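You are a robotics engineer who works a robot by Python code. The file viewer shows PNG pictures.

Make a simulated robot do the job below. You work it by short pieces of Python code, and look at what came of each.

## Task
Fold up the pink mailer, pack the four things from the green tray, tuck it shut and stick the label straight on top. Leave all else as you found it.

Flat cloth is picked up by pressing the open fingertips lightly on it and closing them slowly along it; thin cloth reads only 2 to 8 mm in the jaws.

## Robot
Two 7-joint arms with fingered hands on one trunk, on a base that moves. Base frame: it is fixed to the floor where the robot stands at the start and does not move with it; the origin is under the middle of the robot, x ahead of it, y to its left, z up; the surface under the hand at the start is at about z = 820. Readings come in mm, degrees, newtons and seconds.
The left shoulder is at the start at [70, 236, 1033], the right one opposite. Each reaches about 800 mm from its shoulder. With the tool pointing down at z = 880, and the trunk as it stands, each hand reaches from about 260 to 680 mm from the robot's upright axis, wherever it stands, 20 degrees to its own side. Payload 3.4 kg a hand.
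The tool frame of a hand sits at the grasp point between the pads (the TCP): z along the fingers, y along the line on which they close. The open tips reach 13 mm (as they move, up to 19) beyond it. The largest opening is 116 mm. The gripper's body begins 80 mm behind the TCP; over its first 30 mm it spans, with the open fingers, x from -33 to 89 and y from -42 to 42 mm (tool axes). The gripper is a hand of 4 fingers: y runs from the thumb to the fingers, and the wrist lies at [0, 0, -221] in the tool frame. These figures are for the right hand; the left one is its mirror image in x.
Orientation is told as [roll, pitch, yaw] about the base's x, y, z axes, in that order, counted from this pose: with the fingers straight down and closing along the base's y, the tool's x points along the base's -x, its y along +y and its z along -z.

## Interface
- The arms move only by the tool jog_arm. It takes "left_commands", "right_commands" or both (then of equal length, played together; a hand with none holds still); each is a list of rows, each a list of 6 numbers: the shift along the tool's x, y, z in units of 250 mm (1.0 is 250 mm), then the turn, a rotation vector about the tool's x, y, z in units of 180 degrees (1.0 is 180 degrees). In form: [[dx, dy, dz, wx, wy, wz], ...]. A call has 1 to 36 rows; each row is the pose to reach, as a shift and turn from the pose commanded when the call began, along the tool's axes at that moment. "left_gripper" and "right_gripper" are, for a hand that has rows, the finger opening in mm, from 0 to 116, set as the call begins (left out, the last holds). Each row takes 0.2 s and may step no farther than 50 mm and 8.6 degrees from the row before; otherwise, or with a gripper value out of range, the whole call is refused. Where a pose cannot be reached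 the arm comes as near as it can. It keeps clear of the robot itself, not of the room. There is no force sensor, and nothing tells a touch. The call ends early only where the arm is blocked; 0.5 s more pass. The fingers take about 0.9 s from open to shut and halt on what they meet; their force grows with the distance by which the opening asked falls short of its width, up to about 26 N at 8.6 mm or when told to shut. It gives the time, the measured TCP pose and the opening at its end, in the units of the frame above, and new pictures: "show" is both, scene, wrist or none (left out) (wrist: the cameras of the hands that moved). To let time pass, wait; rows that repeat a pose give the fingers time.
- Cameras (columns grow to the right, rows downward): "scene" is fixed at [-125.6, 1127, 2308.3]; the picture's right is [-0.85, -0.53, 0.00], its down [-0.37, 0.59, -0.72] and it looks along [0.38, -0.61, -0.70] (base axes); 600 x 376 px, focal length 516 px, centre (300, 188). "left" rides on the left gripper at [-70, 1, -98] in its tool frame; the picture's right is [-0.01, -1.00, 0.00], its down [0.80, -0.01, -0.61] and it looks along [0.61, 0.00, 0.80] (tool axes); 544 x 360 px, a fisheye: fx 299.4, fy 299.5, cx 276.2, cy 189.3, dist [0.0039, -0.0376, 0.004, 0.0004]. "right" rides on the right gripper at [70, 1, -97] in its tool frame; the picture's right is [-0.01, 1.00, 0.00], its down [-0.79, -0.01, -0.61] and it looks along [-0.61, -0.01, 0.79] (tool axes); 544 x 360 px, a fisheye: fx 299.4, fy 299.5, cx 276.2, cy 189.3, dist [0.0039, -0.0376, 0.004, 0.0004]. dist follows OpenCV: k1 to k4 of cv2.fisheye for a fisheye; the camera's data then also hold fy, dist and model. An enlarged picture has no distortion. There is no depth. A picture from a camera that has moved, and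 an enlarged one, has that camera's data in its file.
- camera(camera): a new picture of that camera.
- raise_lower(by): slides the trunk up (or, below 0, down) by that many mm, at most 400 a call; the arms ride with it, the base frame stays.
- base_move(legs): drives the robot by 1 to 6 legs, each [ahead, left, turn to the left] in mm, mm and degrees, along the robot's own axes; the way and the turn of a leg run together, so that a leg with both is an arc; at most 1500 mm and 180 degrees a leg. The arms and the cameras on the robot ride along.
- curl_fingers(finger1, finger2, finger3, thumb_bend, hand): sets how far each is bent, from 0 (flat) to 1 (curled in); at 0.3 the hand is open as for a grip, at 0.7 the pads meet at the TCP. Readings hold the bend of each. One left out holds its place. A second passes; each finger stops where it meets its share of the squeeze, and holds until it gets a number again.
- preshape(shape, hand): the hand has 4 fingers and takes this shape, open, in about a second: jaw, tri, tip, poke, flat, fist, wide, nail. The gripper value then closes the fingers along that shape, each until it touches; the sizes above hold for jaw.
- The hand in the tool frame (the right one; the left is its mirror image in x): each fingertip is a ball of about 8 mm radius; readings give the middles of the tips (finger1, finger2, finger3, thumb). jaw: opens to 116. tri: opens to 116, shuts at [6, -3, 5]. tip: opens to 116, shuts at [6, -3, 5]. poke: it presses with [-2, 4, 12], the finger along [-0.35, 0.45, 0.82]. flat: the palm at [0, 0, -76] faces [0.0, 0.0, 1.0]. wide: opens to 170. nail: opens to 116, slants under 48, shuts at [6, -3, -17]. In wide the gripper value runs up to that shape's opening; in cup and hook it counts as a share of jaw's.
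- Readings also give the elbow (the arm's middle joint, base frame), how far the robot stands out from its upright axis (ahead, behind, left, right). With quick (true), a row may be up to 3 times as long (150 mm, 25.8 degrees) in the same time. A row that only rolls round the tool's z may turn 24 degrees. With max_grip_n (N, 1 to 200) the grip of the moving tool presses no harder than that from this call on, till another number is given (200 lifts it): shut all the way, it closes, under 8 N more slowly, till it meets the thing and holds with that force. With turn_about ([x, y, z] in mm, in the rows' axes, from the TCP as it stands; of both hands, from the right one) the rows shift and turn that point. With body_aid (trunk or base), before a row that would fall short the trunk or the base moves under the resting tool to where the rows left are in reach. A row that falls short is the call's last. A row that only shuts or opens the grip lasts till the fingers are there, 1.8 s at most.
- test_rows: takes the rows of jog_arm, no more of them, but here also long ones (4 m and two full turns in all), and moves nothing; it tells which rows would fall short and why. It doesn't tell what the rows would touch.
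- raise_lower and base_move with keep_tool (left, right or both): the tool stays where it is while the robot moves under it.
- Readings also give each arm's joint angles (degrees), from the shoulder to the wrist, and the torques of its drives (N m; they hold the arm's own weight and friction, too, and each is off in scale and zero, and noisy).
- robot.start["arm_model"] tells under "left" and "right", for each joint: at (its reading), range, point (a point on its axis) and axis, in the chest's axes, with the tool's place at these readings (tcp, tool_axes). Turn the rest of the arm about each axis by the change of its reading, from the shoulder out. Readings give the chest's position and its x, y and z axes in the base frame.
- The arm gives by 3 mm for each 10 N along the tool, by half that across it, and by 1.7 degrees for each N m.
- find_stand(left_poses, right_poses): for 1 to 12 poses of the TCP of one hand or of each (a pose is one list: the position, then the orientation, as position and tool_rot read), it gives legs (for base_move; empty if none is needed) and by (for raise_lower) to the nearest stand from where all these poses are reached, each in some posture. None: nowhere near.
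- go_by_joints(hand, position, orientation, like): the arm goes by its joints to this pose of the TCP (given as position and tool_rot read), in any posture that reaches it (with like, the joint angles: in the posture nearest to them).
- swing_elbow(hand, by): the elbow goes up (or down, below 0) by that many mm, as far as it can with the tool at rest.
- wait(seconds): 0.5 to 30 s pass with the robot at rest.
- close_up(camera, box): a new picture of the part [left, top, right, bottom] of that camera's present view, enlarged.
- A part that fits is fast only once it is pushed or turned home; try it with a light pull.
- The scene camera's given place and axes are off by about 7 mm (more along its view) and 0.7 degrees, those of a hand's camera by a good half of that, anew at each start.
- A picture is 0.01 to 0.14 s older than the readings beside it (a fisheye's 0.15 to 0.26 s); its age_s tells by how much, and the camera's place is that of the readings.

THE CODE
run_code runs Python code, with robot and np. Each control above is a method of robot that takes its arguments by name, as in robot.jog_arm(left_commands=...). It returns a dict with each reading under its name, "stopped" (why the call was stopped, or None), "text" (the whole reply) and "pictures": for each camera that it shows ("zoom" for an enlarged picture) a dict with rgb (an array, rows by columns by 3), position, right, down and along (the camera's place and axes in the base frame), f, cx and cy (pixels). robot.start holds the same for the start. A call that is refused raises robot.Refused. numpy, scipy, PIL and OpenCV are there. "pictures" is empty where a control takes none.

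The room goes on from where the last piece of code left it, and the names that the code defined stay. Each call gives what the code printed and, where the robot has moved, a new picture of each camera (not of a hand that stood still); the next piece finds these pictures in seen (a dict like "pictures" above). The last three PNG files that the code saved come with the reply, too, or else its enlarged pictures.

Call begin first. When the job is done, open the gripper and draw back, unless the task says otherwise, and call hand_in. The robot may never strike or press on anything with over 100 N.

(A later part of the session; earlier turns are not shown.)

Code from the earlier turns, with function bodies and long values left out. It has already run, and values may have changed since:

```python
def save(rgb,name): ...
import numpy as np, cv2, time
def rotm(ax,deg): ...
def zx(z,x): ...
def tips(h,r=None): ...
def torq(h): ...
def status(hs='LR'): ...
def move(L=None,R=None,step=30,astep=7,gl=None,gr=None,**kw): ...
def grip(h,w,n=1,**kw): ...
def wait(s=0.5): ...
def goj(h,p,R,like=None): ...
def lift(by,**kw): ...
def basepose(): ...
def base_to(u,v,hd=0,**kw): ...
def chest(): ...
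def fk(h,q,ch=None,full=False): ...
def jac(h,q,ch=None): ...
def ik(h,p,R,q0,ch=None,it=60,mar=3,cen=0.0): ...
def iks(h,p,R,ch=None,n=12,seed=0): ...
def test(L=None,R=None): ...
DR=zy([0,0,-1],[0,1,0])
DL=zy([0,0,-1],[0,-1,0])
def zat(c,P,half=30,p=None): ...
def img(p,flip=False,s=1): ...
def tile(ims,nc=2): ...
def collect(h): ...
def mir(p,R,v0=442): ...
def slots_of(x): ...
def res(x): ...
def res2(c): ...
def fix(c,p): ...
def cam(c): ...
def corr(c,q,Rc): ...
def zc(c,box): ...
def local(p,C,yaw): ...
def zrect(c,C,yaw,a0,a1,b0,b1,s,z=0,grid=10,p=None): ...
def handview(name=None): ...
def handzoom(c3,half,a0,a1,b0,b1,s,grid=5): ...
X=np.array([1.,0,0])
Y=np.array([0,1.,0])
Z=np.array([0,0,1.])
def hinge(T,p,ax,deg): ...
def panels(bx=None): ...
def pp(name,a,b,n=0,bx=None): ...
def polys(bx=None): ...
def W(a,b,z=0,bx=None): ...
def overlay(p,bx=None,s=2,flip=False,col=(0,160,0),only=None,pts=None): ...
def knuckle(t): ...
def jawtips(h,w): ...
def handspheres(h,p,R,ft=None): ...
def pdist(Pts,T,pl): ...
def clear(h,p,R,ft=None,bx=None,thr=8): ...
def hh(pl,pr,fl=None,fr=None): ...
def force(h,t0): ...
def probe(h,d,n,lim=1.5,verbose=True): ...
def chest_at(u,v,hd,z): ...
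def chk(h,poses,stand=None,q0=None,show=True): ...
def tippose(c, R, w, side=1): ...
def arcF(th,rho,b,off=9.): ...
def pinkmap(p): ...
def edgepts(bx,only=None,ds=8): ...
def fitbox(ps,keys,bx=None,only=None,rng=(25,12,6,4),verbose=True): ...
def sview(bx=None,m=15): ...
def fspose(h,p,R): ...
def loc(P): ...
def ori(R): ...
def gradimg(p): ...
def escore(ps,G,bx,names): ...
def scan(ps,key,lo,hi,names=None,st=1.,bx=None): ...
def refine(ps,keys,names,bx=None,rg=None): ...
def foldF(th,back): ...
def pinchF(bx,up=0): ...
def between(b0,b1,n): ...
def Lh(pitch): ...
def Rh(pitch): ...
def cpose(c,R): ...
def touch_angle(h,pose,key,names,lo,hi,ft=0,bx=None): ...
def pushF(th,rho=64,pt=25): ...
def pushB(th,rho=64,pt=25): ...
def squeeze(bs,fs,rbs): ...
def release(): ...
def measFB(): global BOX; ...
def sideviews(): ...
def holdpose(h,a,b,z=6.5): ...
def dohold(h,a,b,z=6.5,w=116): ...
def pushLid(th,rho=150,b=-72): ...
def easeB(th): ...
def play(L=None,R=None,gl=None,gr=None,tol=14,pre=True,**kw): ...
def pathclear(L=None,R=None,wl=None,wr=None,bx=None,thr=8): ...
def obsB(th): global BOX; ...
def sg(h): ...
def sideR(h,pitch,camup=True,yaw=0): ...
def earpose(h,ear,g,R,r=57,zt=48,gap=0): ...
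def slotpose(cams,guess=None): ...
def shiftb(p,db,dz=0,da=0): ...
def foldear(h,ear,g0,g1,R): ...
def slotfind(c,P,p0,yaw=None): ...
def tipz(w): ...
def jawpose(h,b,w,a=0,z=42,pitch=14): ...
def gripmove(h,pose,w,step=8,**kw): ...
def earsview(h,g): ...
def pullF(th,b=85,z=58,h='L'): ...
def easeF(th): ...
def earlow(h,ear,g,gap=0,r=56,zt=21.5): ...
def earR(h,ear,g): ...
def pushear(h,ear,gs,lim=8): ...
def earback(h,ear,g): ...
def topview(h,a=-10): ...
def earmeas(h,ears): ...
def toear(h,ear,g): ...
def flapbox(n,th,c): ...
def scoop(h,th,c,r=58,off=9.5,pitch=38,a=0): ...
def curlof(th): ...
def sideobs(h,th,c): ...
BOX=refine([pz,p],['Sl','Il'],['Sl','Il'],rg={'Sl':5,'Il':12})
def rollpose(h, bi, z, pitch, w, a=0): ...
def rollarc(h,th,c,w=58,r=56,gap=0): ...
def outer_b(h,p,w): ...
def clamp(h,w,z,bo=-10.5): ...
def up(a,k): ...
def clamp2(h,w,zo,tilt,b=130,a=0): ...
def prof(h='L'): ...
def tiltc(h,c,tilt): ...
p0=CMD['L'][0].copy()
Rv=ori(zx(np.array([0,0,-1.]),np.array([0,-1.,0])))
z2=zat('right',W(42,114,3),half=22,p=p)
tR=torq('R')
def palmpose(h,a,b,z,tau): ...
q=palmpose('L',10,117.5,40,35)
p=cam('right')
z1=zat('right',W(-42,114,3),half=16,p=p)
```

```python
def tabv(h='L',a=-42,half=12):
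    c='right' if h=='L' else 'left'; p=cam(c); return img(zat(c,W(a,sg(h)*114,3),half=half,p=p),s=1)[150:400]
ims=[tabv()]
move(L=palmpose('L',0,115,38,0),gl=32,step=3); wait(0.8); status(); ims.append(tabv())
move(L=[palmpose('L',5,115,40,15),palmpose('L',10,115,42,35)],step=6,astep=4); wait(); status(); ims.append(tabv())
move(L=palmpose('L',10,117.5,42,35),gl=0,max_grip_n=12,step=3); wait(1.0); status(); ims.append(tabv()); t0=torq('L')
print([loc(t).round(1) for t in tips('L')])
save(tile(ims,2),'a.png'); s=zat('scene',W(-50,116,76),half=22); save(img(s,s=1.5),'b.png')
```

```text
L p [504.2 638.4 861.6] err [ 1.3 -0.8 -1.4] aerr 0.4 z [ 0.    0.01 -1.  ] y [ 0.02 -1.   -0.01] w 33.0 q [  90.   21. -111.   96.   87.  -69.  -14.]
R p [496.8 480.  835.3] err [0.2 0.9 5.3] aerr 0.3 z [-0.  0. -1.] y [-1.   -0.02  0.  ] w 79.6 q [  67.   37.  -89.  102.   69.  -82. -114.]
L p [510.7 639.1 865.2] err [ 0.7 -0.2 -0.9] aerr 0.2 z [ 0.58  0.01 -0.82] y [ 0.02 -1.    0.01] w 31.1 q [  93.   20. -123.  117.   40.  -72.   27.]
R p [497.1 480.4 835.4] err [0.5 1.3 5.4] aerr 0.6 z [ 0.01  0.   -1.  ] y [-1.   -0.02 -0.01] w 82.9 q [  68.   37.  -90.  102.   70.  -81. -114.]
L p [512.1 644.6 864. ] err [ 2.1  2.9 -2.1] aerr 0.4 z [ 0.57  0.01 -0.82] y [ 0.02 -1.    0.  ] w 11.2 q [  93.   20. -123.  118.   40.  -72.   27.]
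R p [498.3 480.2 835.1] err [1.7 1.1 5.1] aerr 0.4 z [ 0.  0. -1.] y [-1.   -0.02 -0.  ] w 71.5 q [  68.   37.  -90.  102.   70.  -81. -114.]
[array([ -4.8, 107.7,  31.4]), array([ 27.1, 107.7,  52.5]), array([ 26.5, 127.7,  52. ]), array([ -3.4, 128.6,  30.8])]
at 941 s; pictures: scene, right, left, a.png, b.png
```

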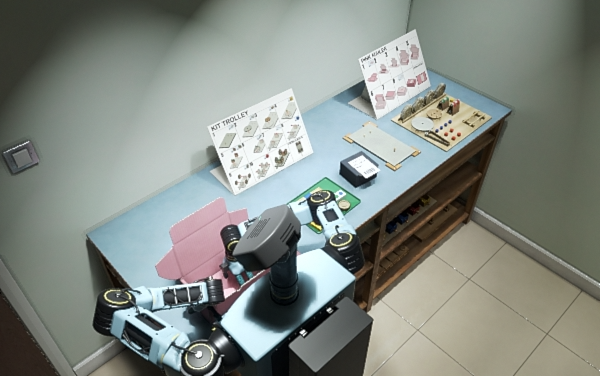

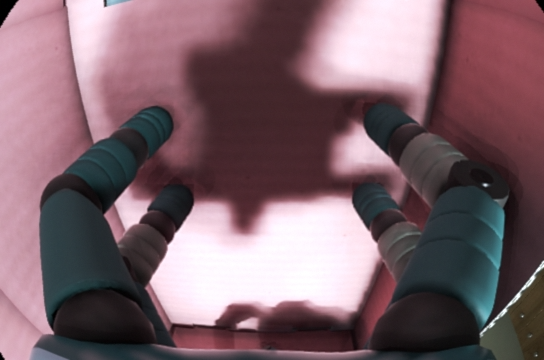

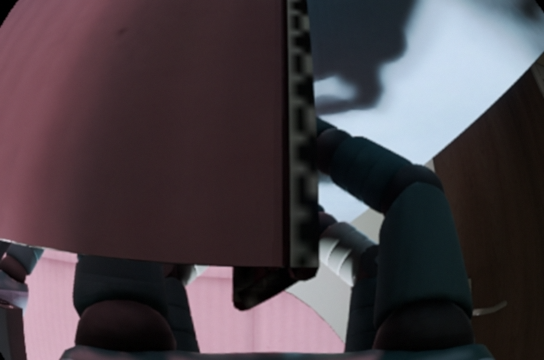

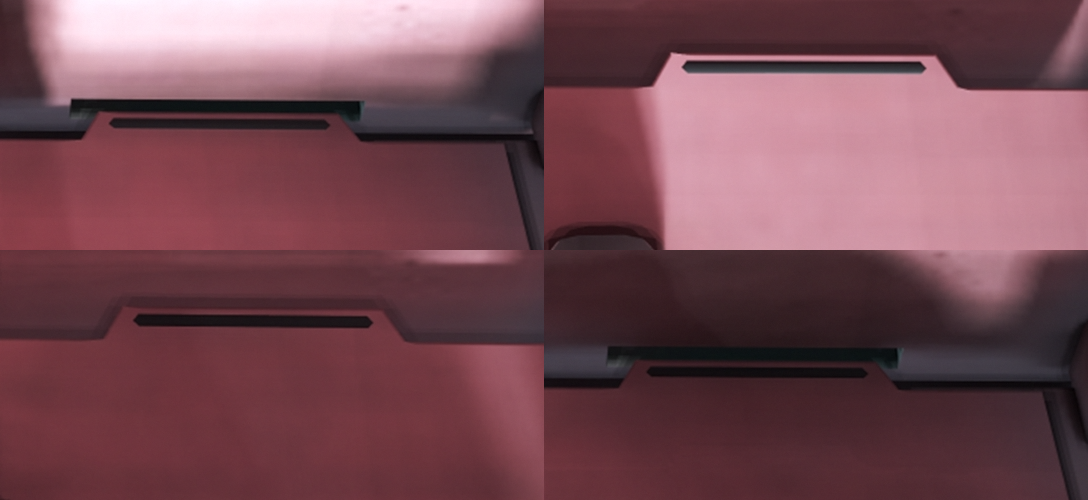

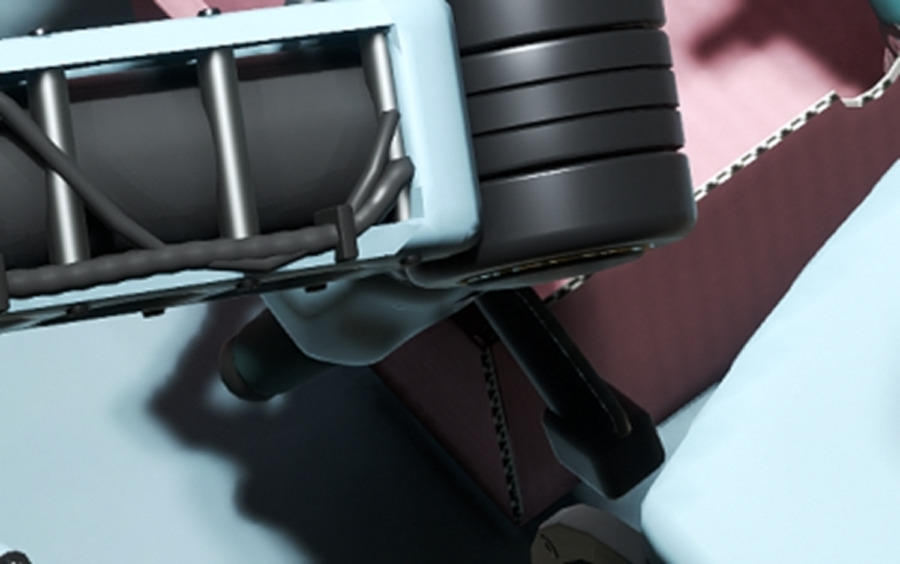

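```python
ims=[]; ims2=[]
def profL():
    p=cam('left'); return img(zc('left',[200,220,360,360]),s=0.75)
for z in [38,34,30,26,22]:
    move(L=palmpose('L',10,117,z,35),step=2); wait(0.5)
    T=np.mean([loc(t) for t in tips('L')],0); f=force('L',t0); print(z,f.round(1),T.round(1))
    ims.append(tabv()); ims2.append(profL())
    if f[2]<-36 or T[2]-z>12: break
status(); save(tile(ims,2),'a.png'); save(tile(ims2,3),'b.png')
```

```text
38 [  2.   -5.1 -11.8] [ 11.2 118.   41.2]
34 [  1.9  -7.3 -22.4] [ 10.6 118.2  40.9]
30 [ -0.1  -5.9 -33.2] [  9.7 118.   38.9]
26 [ -0.2  -8.3 -45. ] [ 11.7 118.4  38.5]
L p [512.6 645.  860.5] err [ 2.6  3.7 10.4] aerr 0.9 z [ 0.59  0.01 -0.81] y [ 0.02 -1.    0.  ] w 12.1 q [  92.   20. -124.  117.   38.  -72.   27.]
R p [497.5 480.3 835. ] err [0.8 1.2 5. ] aerr 0.3 z [-0.  0. -1.] y [-1.   -0.02  0.  ] w 72.4 q [  68.   37.  -90.  102.   70.  -81. -114.]
at 946 s; pictures: scene, left, a.png, b.png
```

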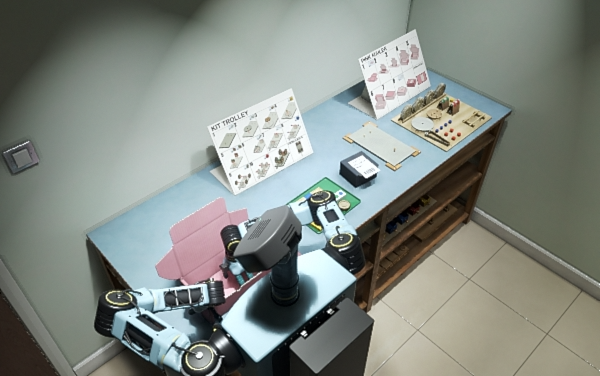

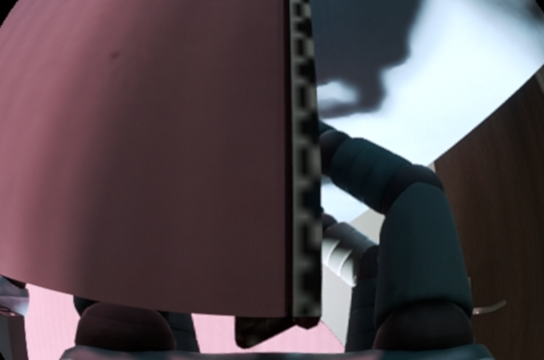

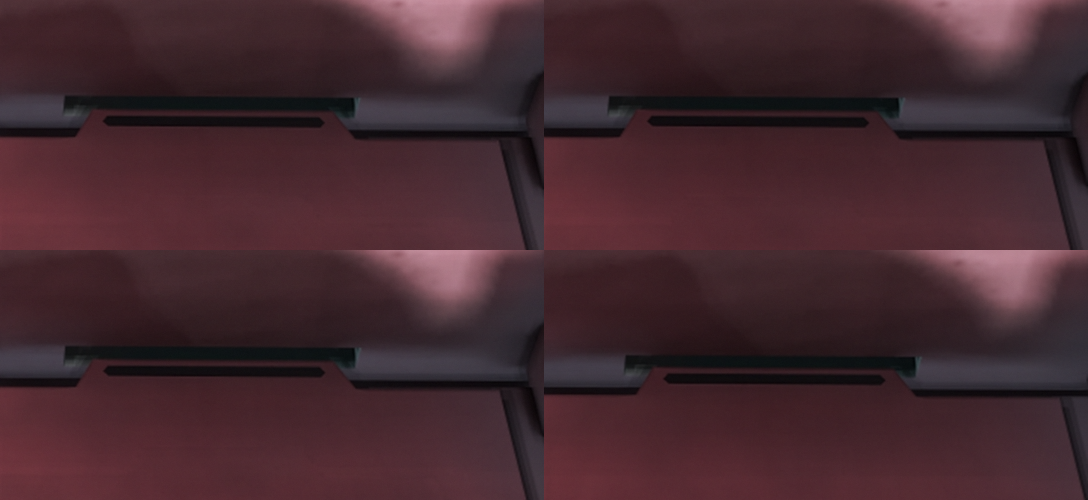

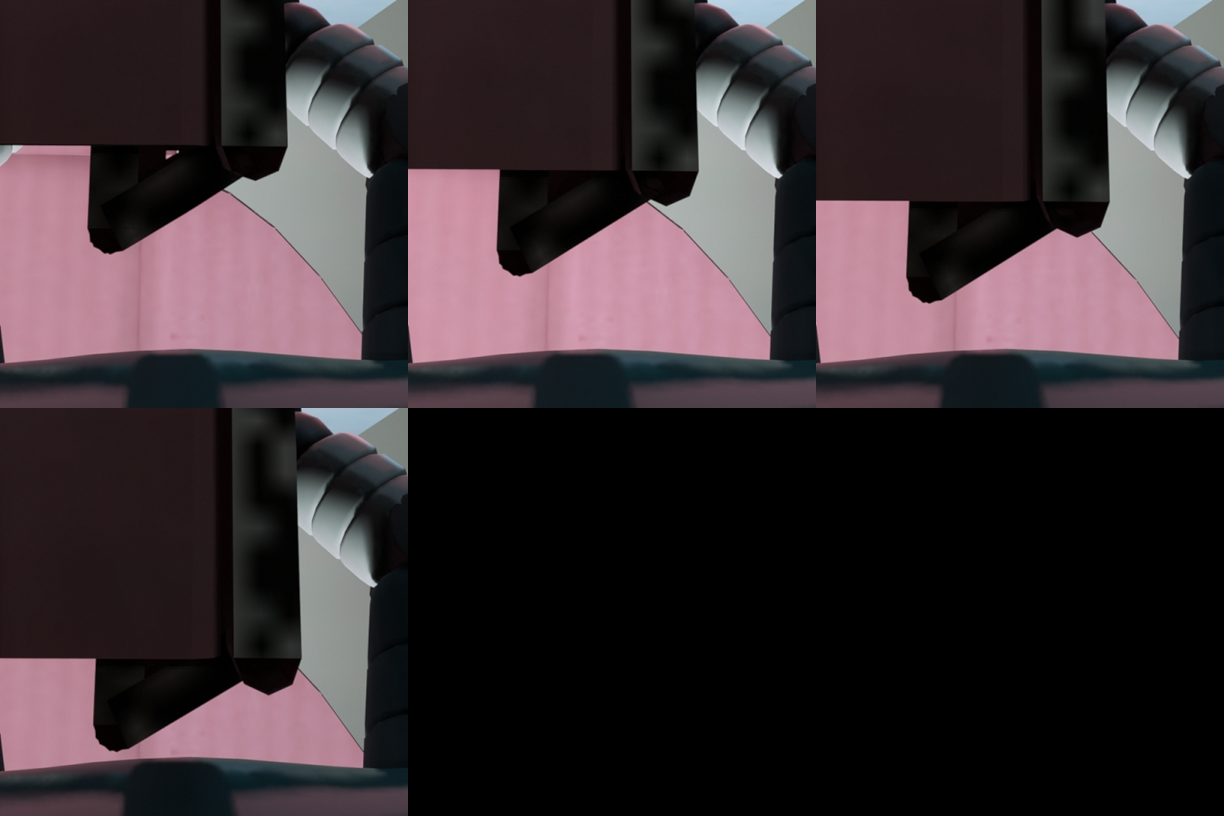

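```python
move(L=palmpose('L',11,118,41,35),step=3); wait(0.5); print(force('L',t0).round(1))
r=robot.curl_fingers(finger3=0.55,thumb_bend=0.55,hand='left'); print(r['left_bend'],r['left_fingertips']); wait(0.5); status()
print([loc(t).round(1) for t in tips('L')],force('L',t0).round(1))
save(tabv(),'a.png'); save(profL(),'b.png')
```

```text
[ 0.7 -0.3 -4.1]
[0.67, 0.67, 0.66, 0.55] [[-19.5, 13.6, 3.6], [19.6, 14.4, 3.3], [18.8, -14.2, 1.5], [-18.5, -26.1, 3.5]]
L p [511.3 643.7 863.2] err [ 0.3  1.4 -1.9] aerr 0.2 z [ 0.58  0.01 -0.82] y [ 0.02 -1.    0.01] w 24.8 q [  92.   20. -123.  118.   39.  -72.   26.]
R p [498.1 480.4 835. ] err [1.4 1.3 5. ] aerr 0.4 z [ 0.  0. -1.] y [-1.   -0.02 -0.  ] w 71.9 q [  68.   37.  -90.  102.   70.  -81. -114.]
[array([ -5.3, 105.6,  29.1]), array([ 26.5, 105.2,  51.9]), array([ 24.6, 133.8,  52.7]), array([ -4.8, 146.3,  29.8])] [ 1.5  7.7 -4.5]
at 950 s; pictures: scene, left, a.png, b.png
```

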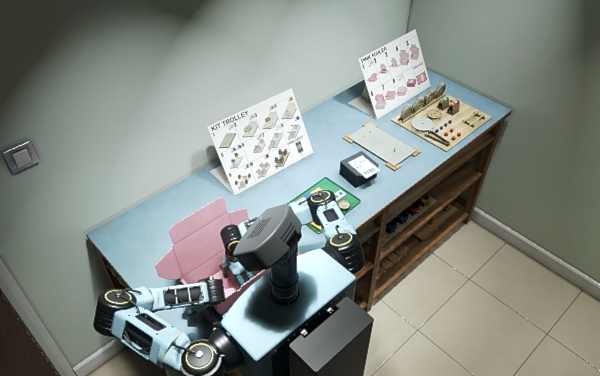

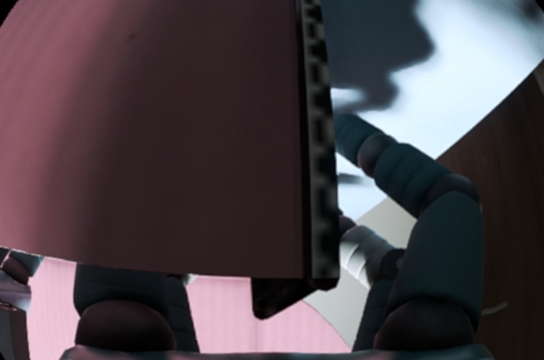

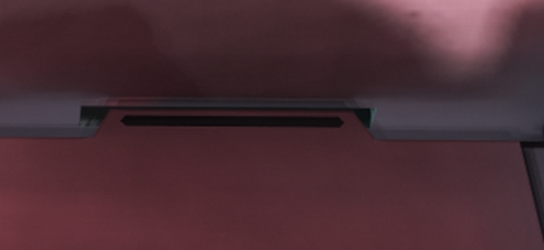

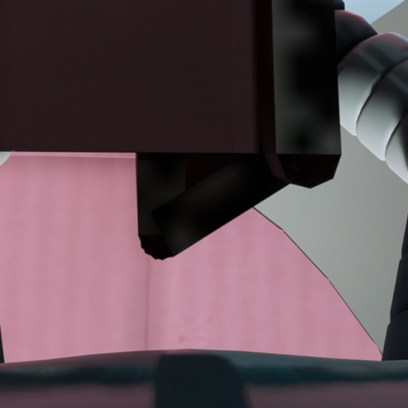

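```python
r=robot.curl_fingers(finger3=0.5,thumb_bend=0.5,hand='left'); print(r['left_bend'])
ims=[]; ims2=[]
for b,z in [(121,41),(121,37),(121,33),(121,29),(121,25)]:
    move(L=palmpose('L',11,b,z,35),step=2); wait(0.5)
    T=[loc(t) for t in tips('L')]; f=force('L',t0); print(b,z,f.round(1),((T[0]+T[1])/2).round(1),((T[2]+T[3])/2).round(1))
    ims.append(tabv()); ims2.append(profL())
    if f[2]<-36: break
status(); save(tile(ims,2),'a.png'); save(tile(ims2,3),'b.png')
```

```text
[0.67, 0.67, 0.54, 0.51]
121 41 [ 2.8  8.5 -3.5] [ 11.2 106.4  41.6] [ 11.8 155.6  40.1]
121 37 [ 1.   9.4 -6.6] [ 12.3 107.   37.5] [ 13.  156.2  36. ]
121 33 [ 1.2  9.3 -6.1] [ 11.5 106.   33.9] [ 12.2 155.2  32.4]
121 29 [ 0.6 10.9 -7.7] [ 10.9 107.1  30.3] [ 11.9 156.9  29. ]
121 25 [  2.   11.5 -11.9] [ 11.4 105.6  28.6] [ 12.3 155.4  27.3]
L p [512.2 644.7 851.2] err [ 1.2 -0.5  2.1] aerr 0.3 z [ 0.57  0.   -0.82] y [ 0.02 -1.    0.01] w 35.1 q [  91.   21. -124.  116.   38.  -71.   26.]
R p [498.  480.4 834.9] err [1.3 1.3 4.9] aerr 0.4 z [ 0.  0. -1.] y [-1.   -0.02 -0.  ] w 72.3 q [  68.   37.  -90.  102.   70.  -81. -114.]
at 957 s; pictures: scene, left, a.png, b.png
```

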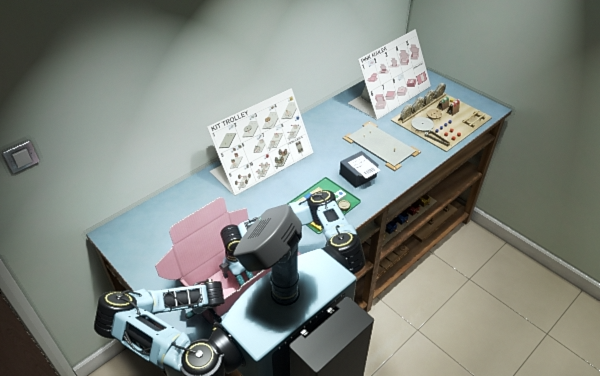

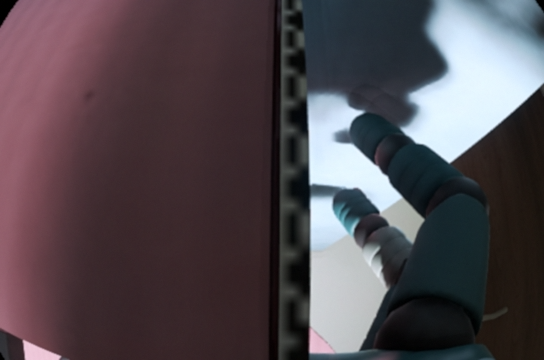

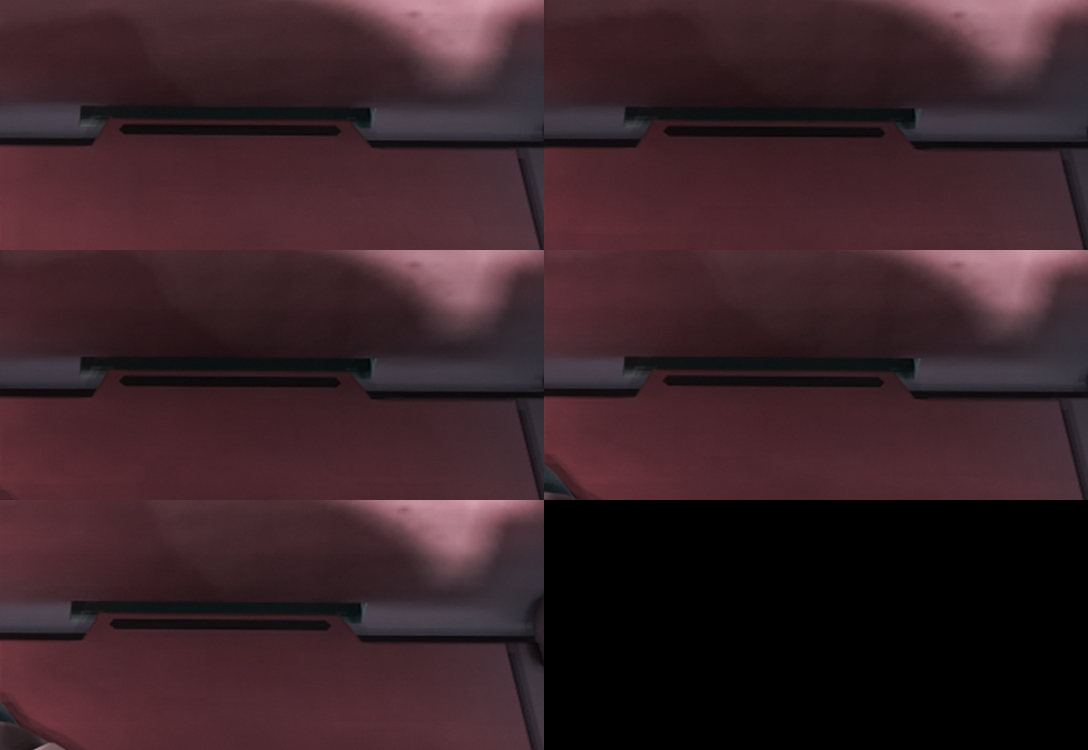

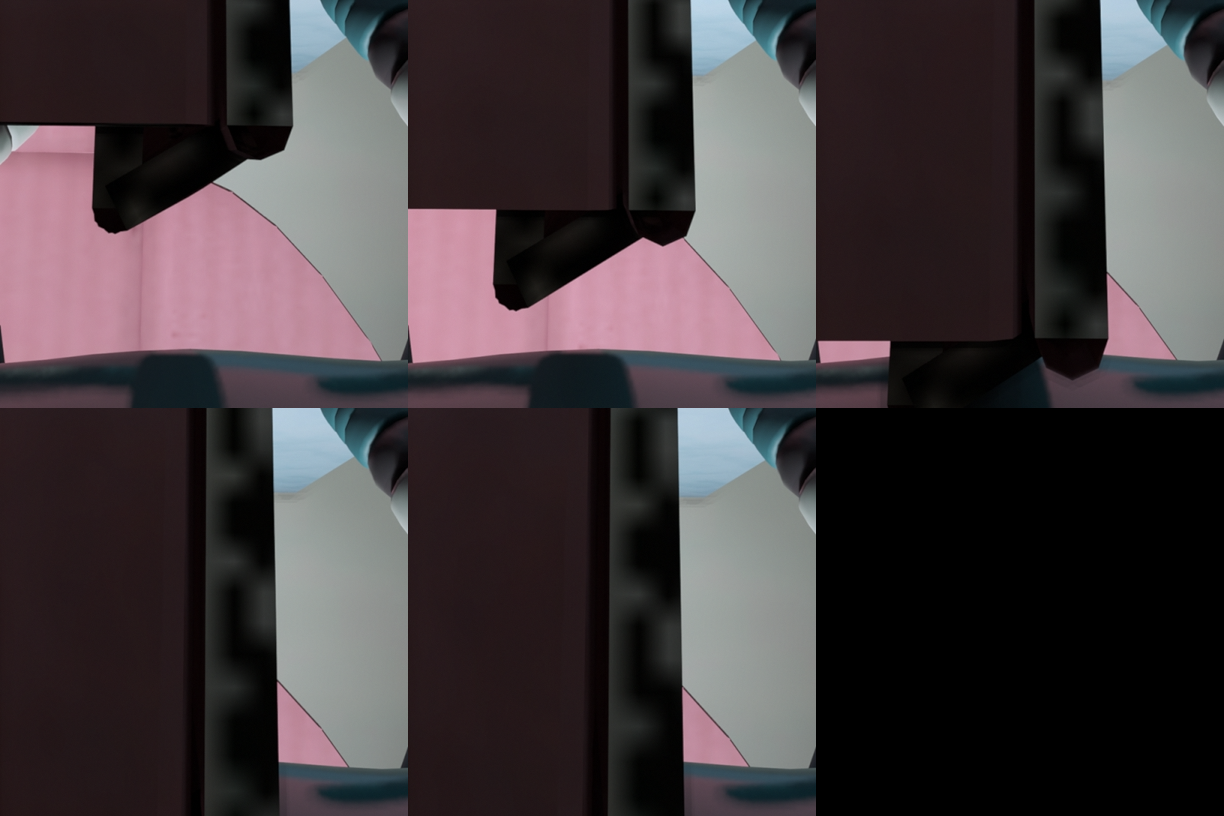

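```python
ims=[]
for b,z in [(121,22),(121,19),(121,16),(121,13)]:
    move(L=palmpose('L',11,b,z,35),step=2); wait(0.5)
    T=[loc(t) for t in tips('L')]; f=force('L',t0); print(b,z,f.round(1),((T[0]+T[1])/2).round(1),((T[2]+T[3])/2).round(1))
    ims.append(tabv())
    if f[2]<-38 or T[0][2]<11: break
status(); save(tile(ims,2),'a.png'); s=zat('scene',W(-50,116,76),half=22); save(img(s,s=1.5),'b.png')
```

```text
121 22 [  2.9   7.6 -19.4] [ 11.5 106.5  25.7] [ 12.3 156.3  24.2]
121 19 [  1.4   6.6 -24.6] [ 11.  106.5  24. ] [ 11.7 156.3  22.5]
121 16 [  2.6   7.2 -31.2] [ 10.7 106.4  22.9] [ 11.3 156.6  21.3]
121 13 [  2.5   7.9 -36.1] [  8.3 106.   22.1] [  8.6 156.4  20.3]
L p [508.7 644.5 844.9] err [-2.2 -0.7  7.8] aerr 2.6 z [ 0.54  0.   -0.84] y [ 0.02 -1.    0.01] w 34.6 q [  90.   21. -123.  115.   40.  -69.   25.]
R p [497.7 480.4 835. ] err [1.  1.3 5. ] aerr 0.4 z [ 0.  0. -1.] y [-1.   -0.02 -0.  ] w 72.5 q [  68.   37.  -90.  102.   70.  -81. -114.]
at 962 s; pictures: scene, left, a.png, b.png
```

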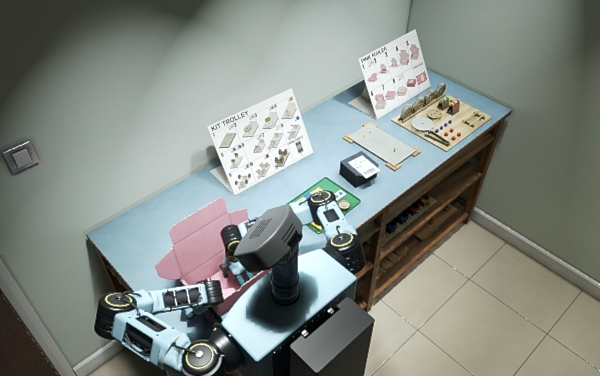

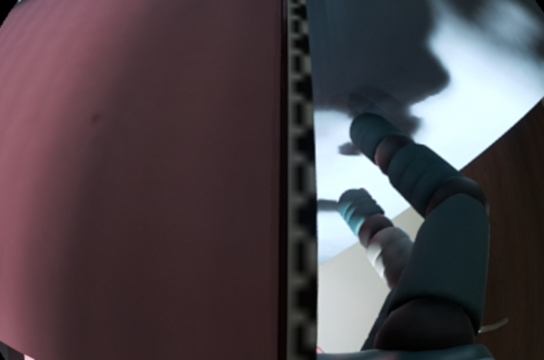

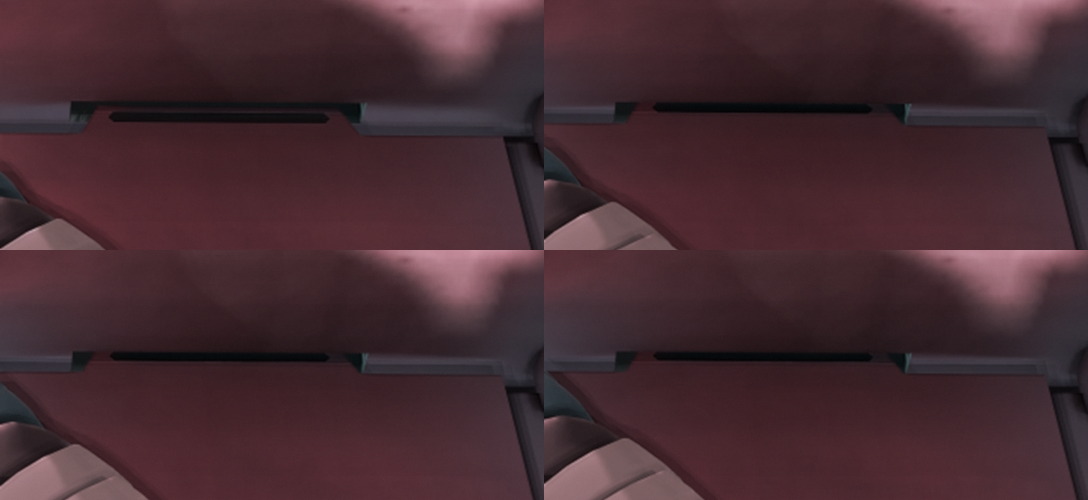

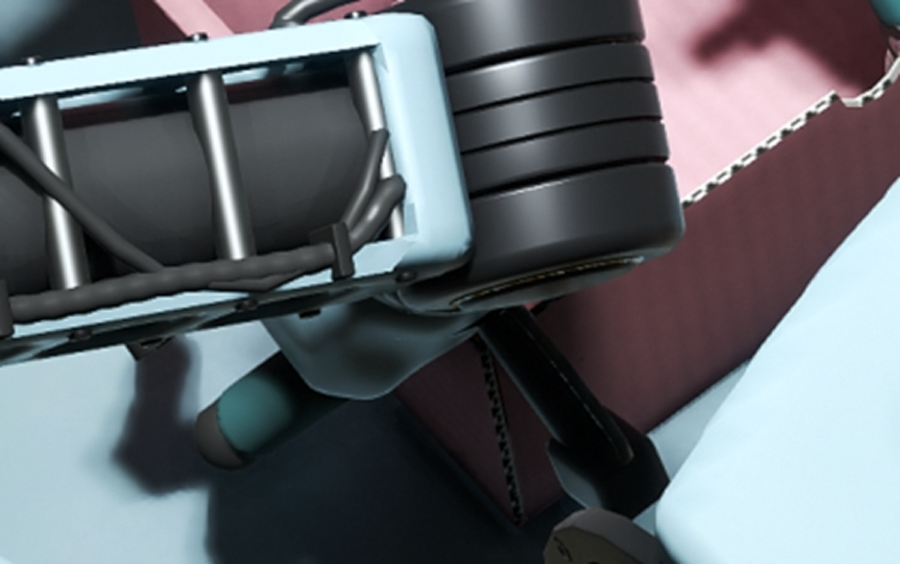

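```python
ims=[]
for b,z in [(121,22),(121,29),(118.5,29),(115,30),(108,31),(98,32)]:
    move(L=palmpose('L',11,b,z,35),step=2); wait(0.5)
    T=[loc(t) for t in tips('L')]; f=force('L',t0); print(b,z,f.round(1),((T[0]+T[1])/2).round(1),((T[2]+T[3])/2).round(1))
    ims.append(tabv())
status(); save(tile(ims,2),'a.png')
```

```text
121 22 [  3.6   8.2 -17.3] [  9.5 107.2  26. ] [  9.7 158.2  24.5]
121 29 [ 2.4  8.3 -4.5] [ 11.3 107.4  27.7] [ 11.3 158.5  26.5]
118.5 29 [ 1.7  6.2 -4.8] [ 11.9 106.7  28.3] [ 12.8 156.2  27.2]
115 30 [ 1.7  6.2 -4.8] [ 11.2 102.6  30.8] [ 12.7 151.6  29.3]
108 31 [ 2.1  5.1 -4.9] [11.  96.9 31.3] [ 12.5 145.9  29.8]
98 32 [ 2.4  1.8 -3.3] [ 9.9 88.2 31.2] [ 11.9 136.   29. ]
L p [511.6 625.3 853.9] err [ 0.4  3.1 -2.2] aerr 0.4 z [ 0.58  0.   -0.82] y [ 0.02 -1.    0.01] w 31.5 q [  92.   17. -122.  115.   41.  -72.   27.]
R p [498.1 480.4 834.9] err [1.4 1.3 4.9] aerr 0.4 z [ 0.  0. -1.] y [-1.   -0.02 -0.  ] w 72.5 q [  68.   37.  -90.  103.   70.  -81. -114.]
at 972 s; pictures: scene, left, a.png
```

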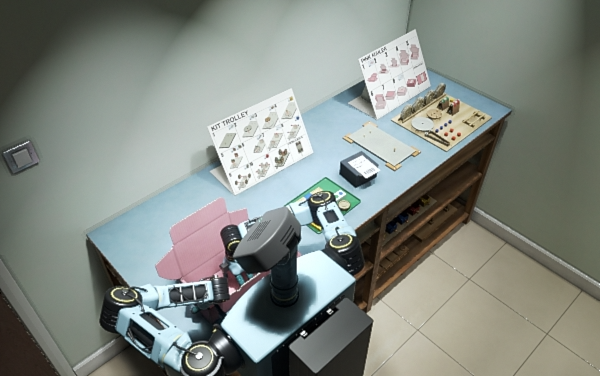

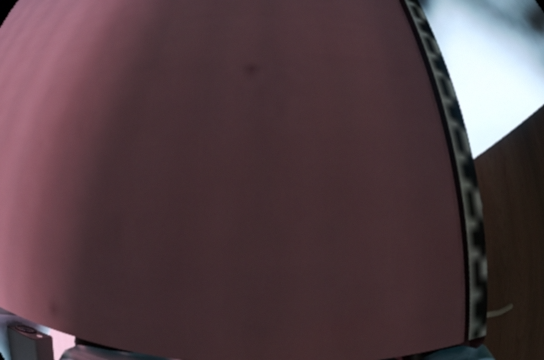

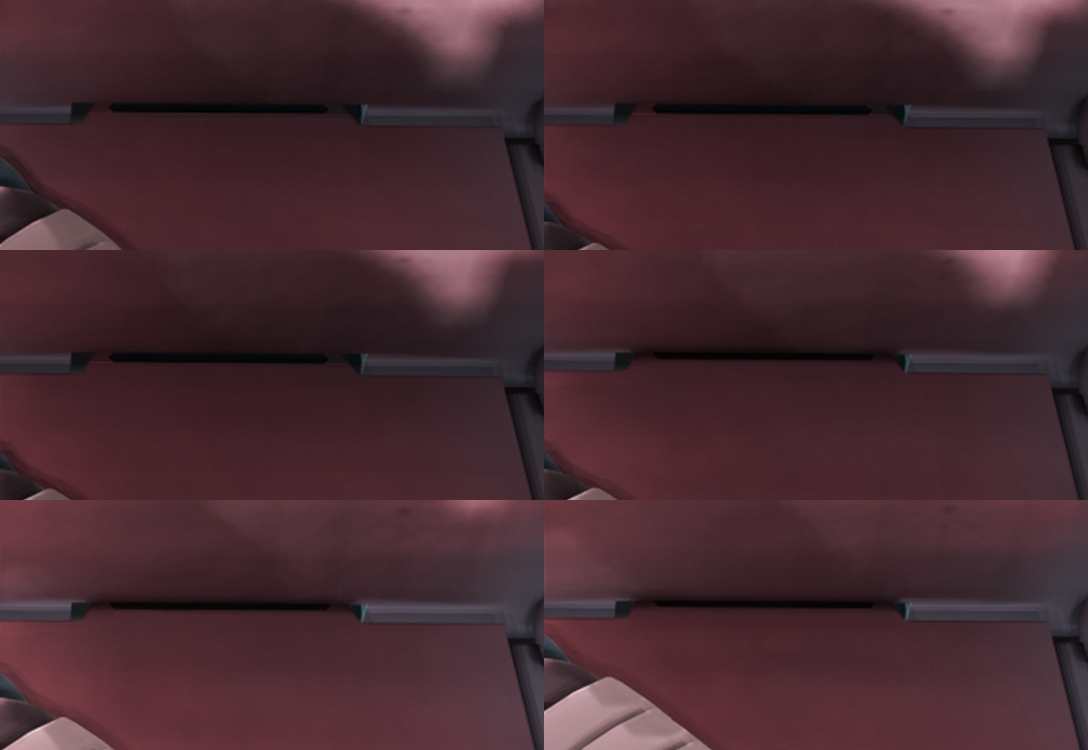

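```python
move(L=palmpose('L',11,108,38,35),step=4); grip('L',56,2,max_grip_n=200); wait(0.8); status()
move(L=palmpose('L',5,114,125,35),step=20); move(L=palmpose('L',-20,130,150,0),step=20); wait(1.0)
save(tile([tabv(),tabv(a=42)],2),'a.png'); 
BOX.update(Sl=90,Ml=90,Il=90,eBl=90,B=85)
pz=sview(BOX); p=cam('left'); save(overlay(pz,BOX,s=2),'b.png'); save(overlay(p,BOX,s=2),'c.png')
```

```text
L p [512.6 634.6 861.9] err [ 1.6  2.3 -0.2] aerr 0.3 z [ 0.58  0.01 -0.82] y [ 0.02 -1.    0.  ] w 56.4 q [  93.   19. -122.  116.   41.  -73.   26.]
R p [498.2 480.3 834.9] err [1.5 1.2 4.9] aerr 0.4 z [ 0.  0. -1.] y [-1.   -0.02 -0.  ] w 72.5 q [  68.   37.  -90.  103.   70.  -81. -114.]
at 979 s; pictures: scene, left, a.png, b.png, c.png
```

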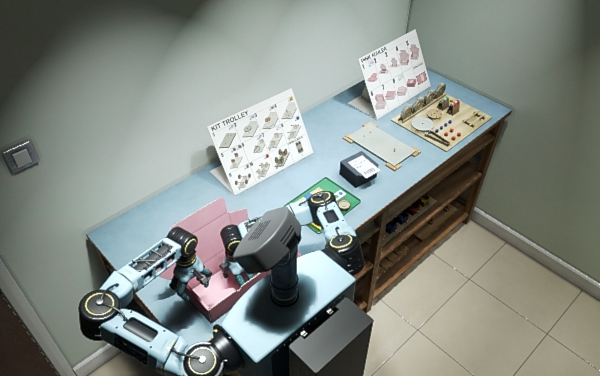

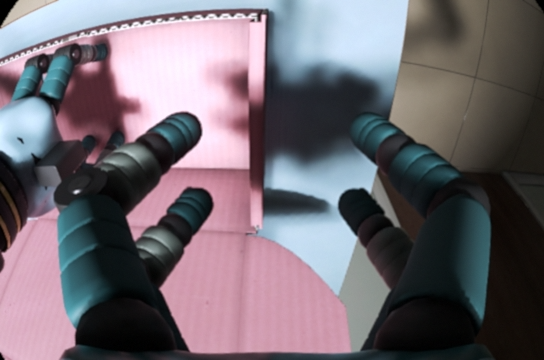

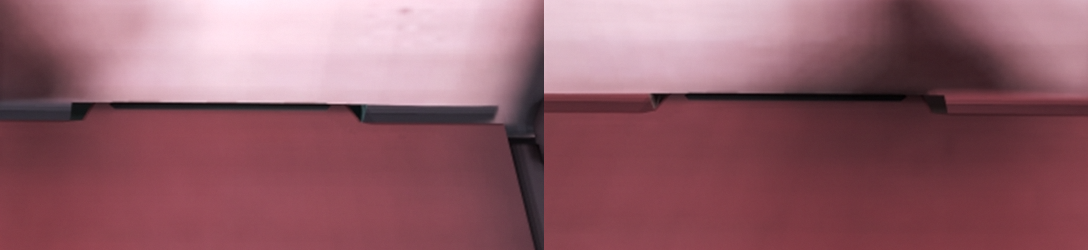

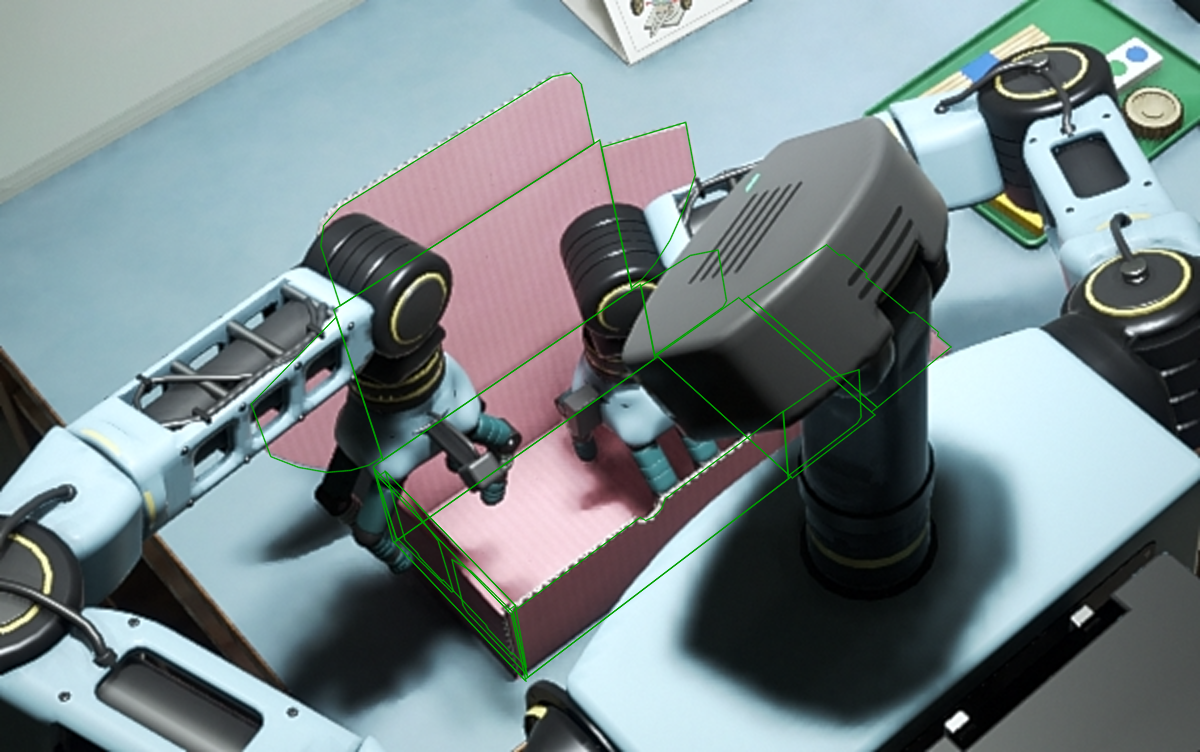

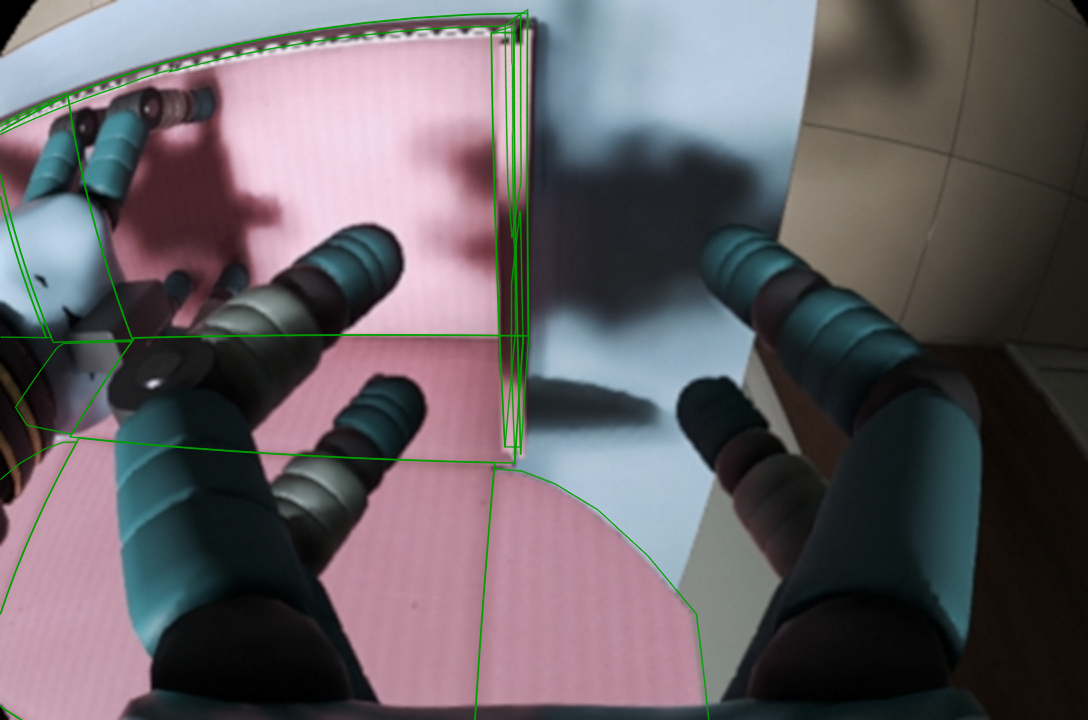

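```python
move(R=(W(-6,-45,25),Rv),step=5); move(R=(W(-8,-45,135),Rv),step=20)
move(R=[(W(-35,-60,150),rotm(Z,45)@ori(DR)),(W(-45,-80,160),ori(DR))],L=[(W(-35,170,160),ori(DL)),(W(-45,215,160),ori(DL))],gl=116,gr=116,step=25,max_grip_n=200)
base_to(67,450,0); print(basepose()); status()
move(L=(W(-40,45,150),ori(DL)),R=(W(-40,-170,150),ori(DR)),step=25); wait()
p=cam('right'); pl=cam('left'); save(overlay(p,BOX,s=2),'a.png'); save(overlay(pl,BOX,s=2),'b.png'); print(BOX)
```

```text
(np.float64(66.86416926437391), np.float64(443.85879834535797), np.float64(-0.40000000000000036))
L p [456.9 586.9 980.2] err [0. 0. 0.] aerr 0.0 z [ 0.  0. -1.] y [ 0.01 -1.   -0.  ] w 115.9 q [ 107.   48. -106.  122.   97.  -81.  -17.]
R p [462.2 292.  977.7] err [0. 0. 0.] aerr 0.0 z [ 0.  0. -1.] y [-0.01  1.    0.  ] w 116.0 q [ 78.  49. -76. 121.  85. -98. -20.]
{'u': np.float64(504.15), 'v': np.float64(524.18), 'yaw': np.float64(0.63), 'F': 90.5, 'B': 85, 'lid': -1, 'eFl': 90.0, 'eBl': 90, 'Sl': 90, 'Ml': 90, 'Il': 90}
at 989 s; pictures: scene, right, left, a.png, b.png
```

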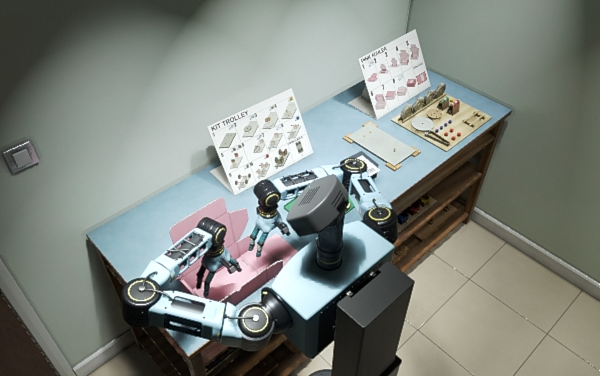

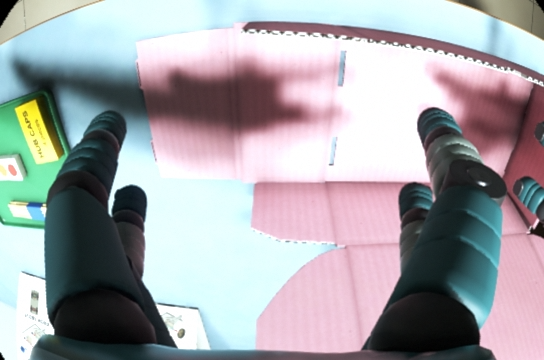

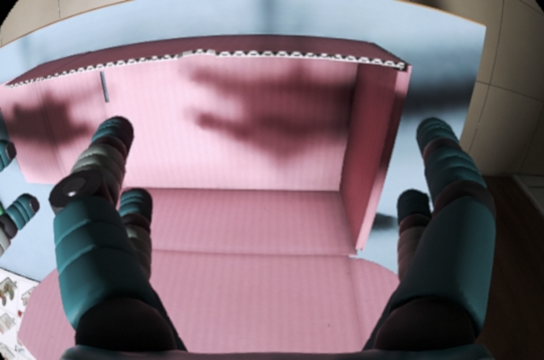

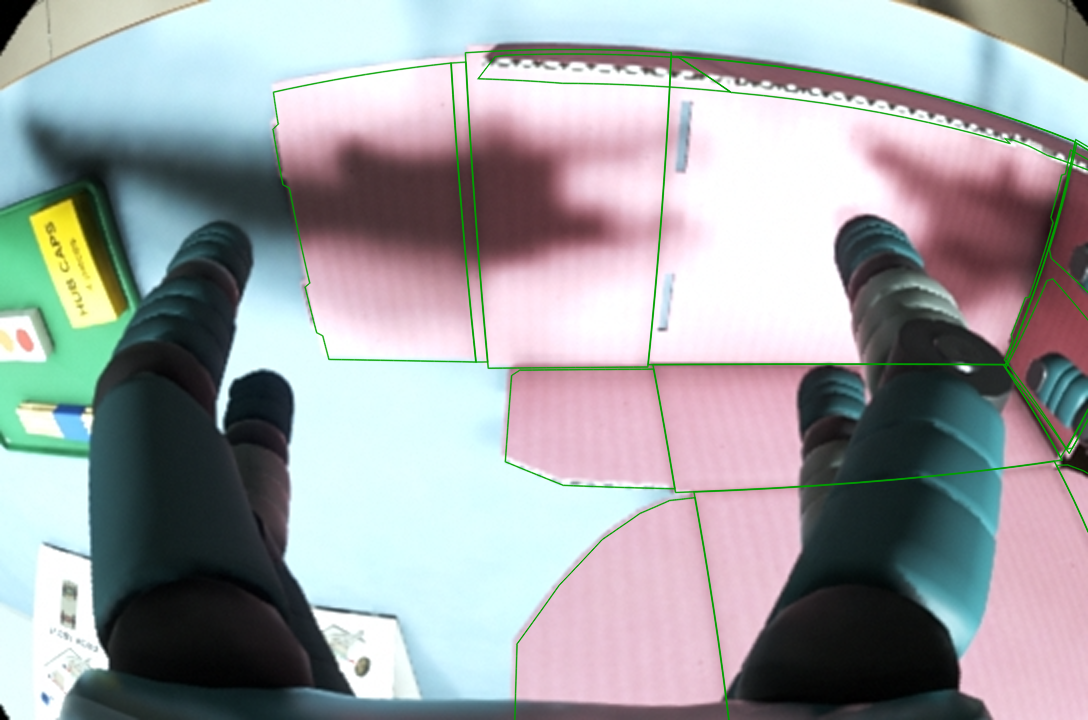

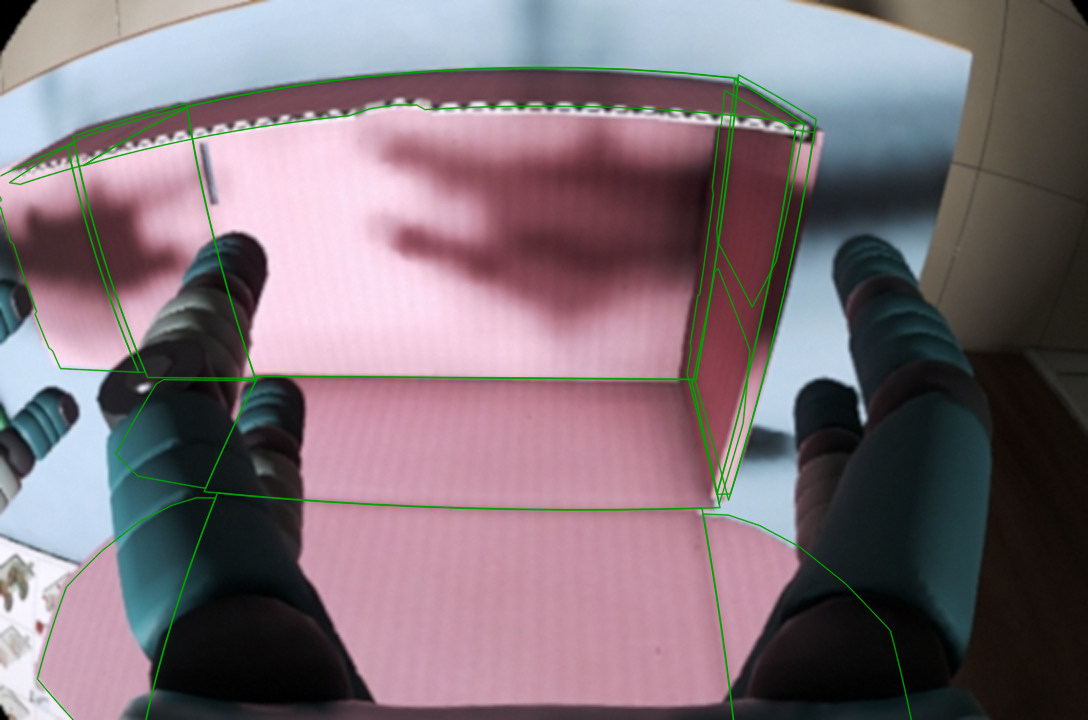

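```python
pz=sview(BOX)
b2=fitbox([p,pl,pz],['u','v','yaw','F','B','lid'],BOX,rng=(10,6,4)); print({k:round(float(v),2) for k,v in b2.items()})
b3=slotpose(['right'])
```

```text
fit {'u': 504.76, 'v': 525.02, 'yaw': -0.26, 'F': 82.41, 'B': 84.82, 'lid': -1.06} n 481 med 0.99 inl 0.78
{'u': 504.76, 'v': 525.02, 'yaw': -0.26, 'F': 82.41, 'B': 84.82, 'lid': -1.06, 'eFl': 90.0, 'eBl': 90.0, 'Sl': 90.0, 'Ml': 90.0, 'Il': 90.0}
slots 2 [504.67 525.09   0.05] max res 0.4
at 989 s; pictures: 1591_zoom.png, 1592_zoom.png, 1593_zoom.png
```

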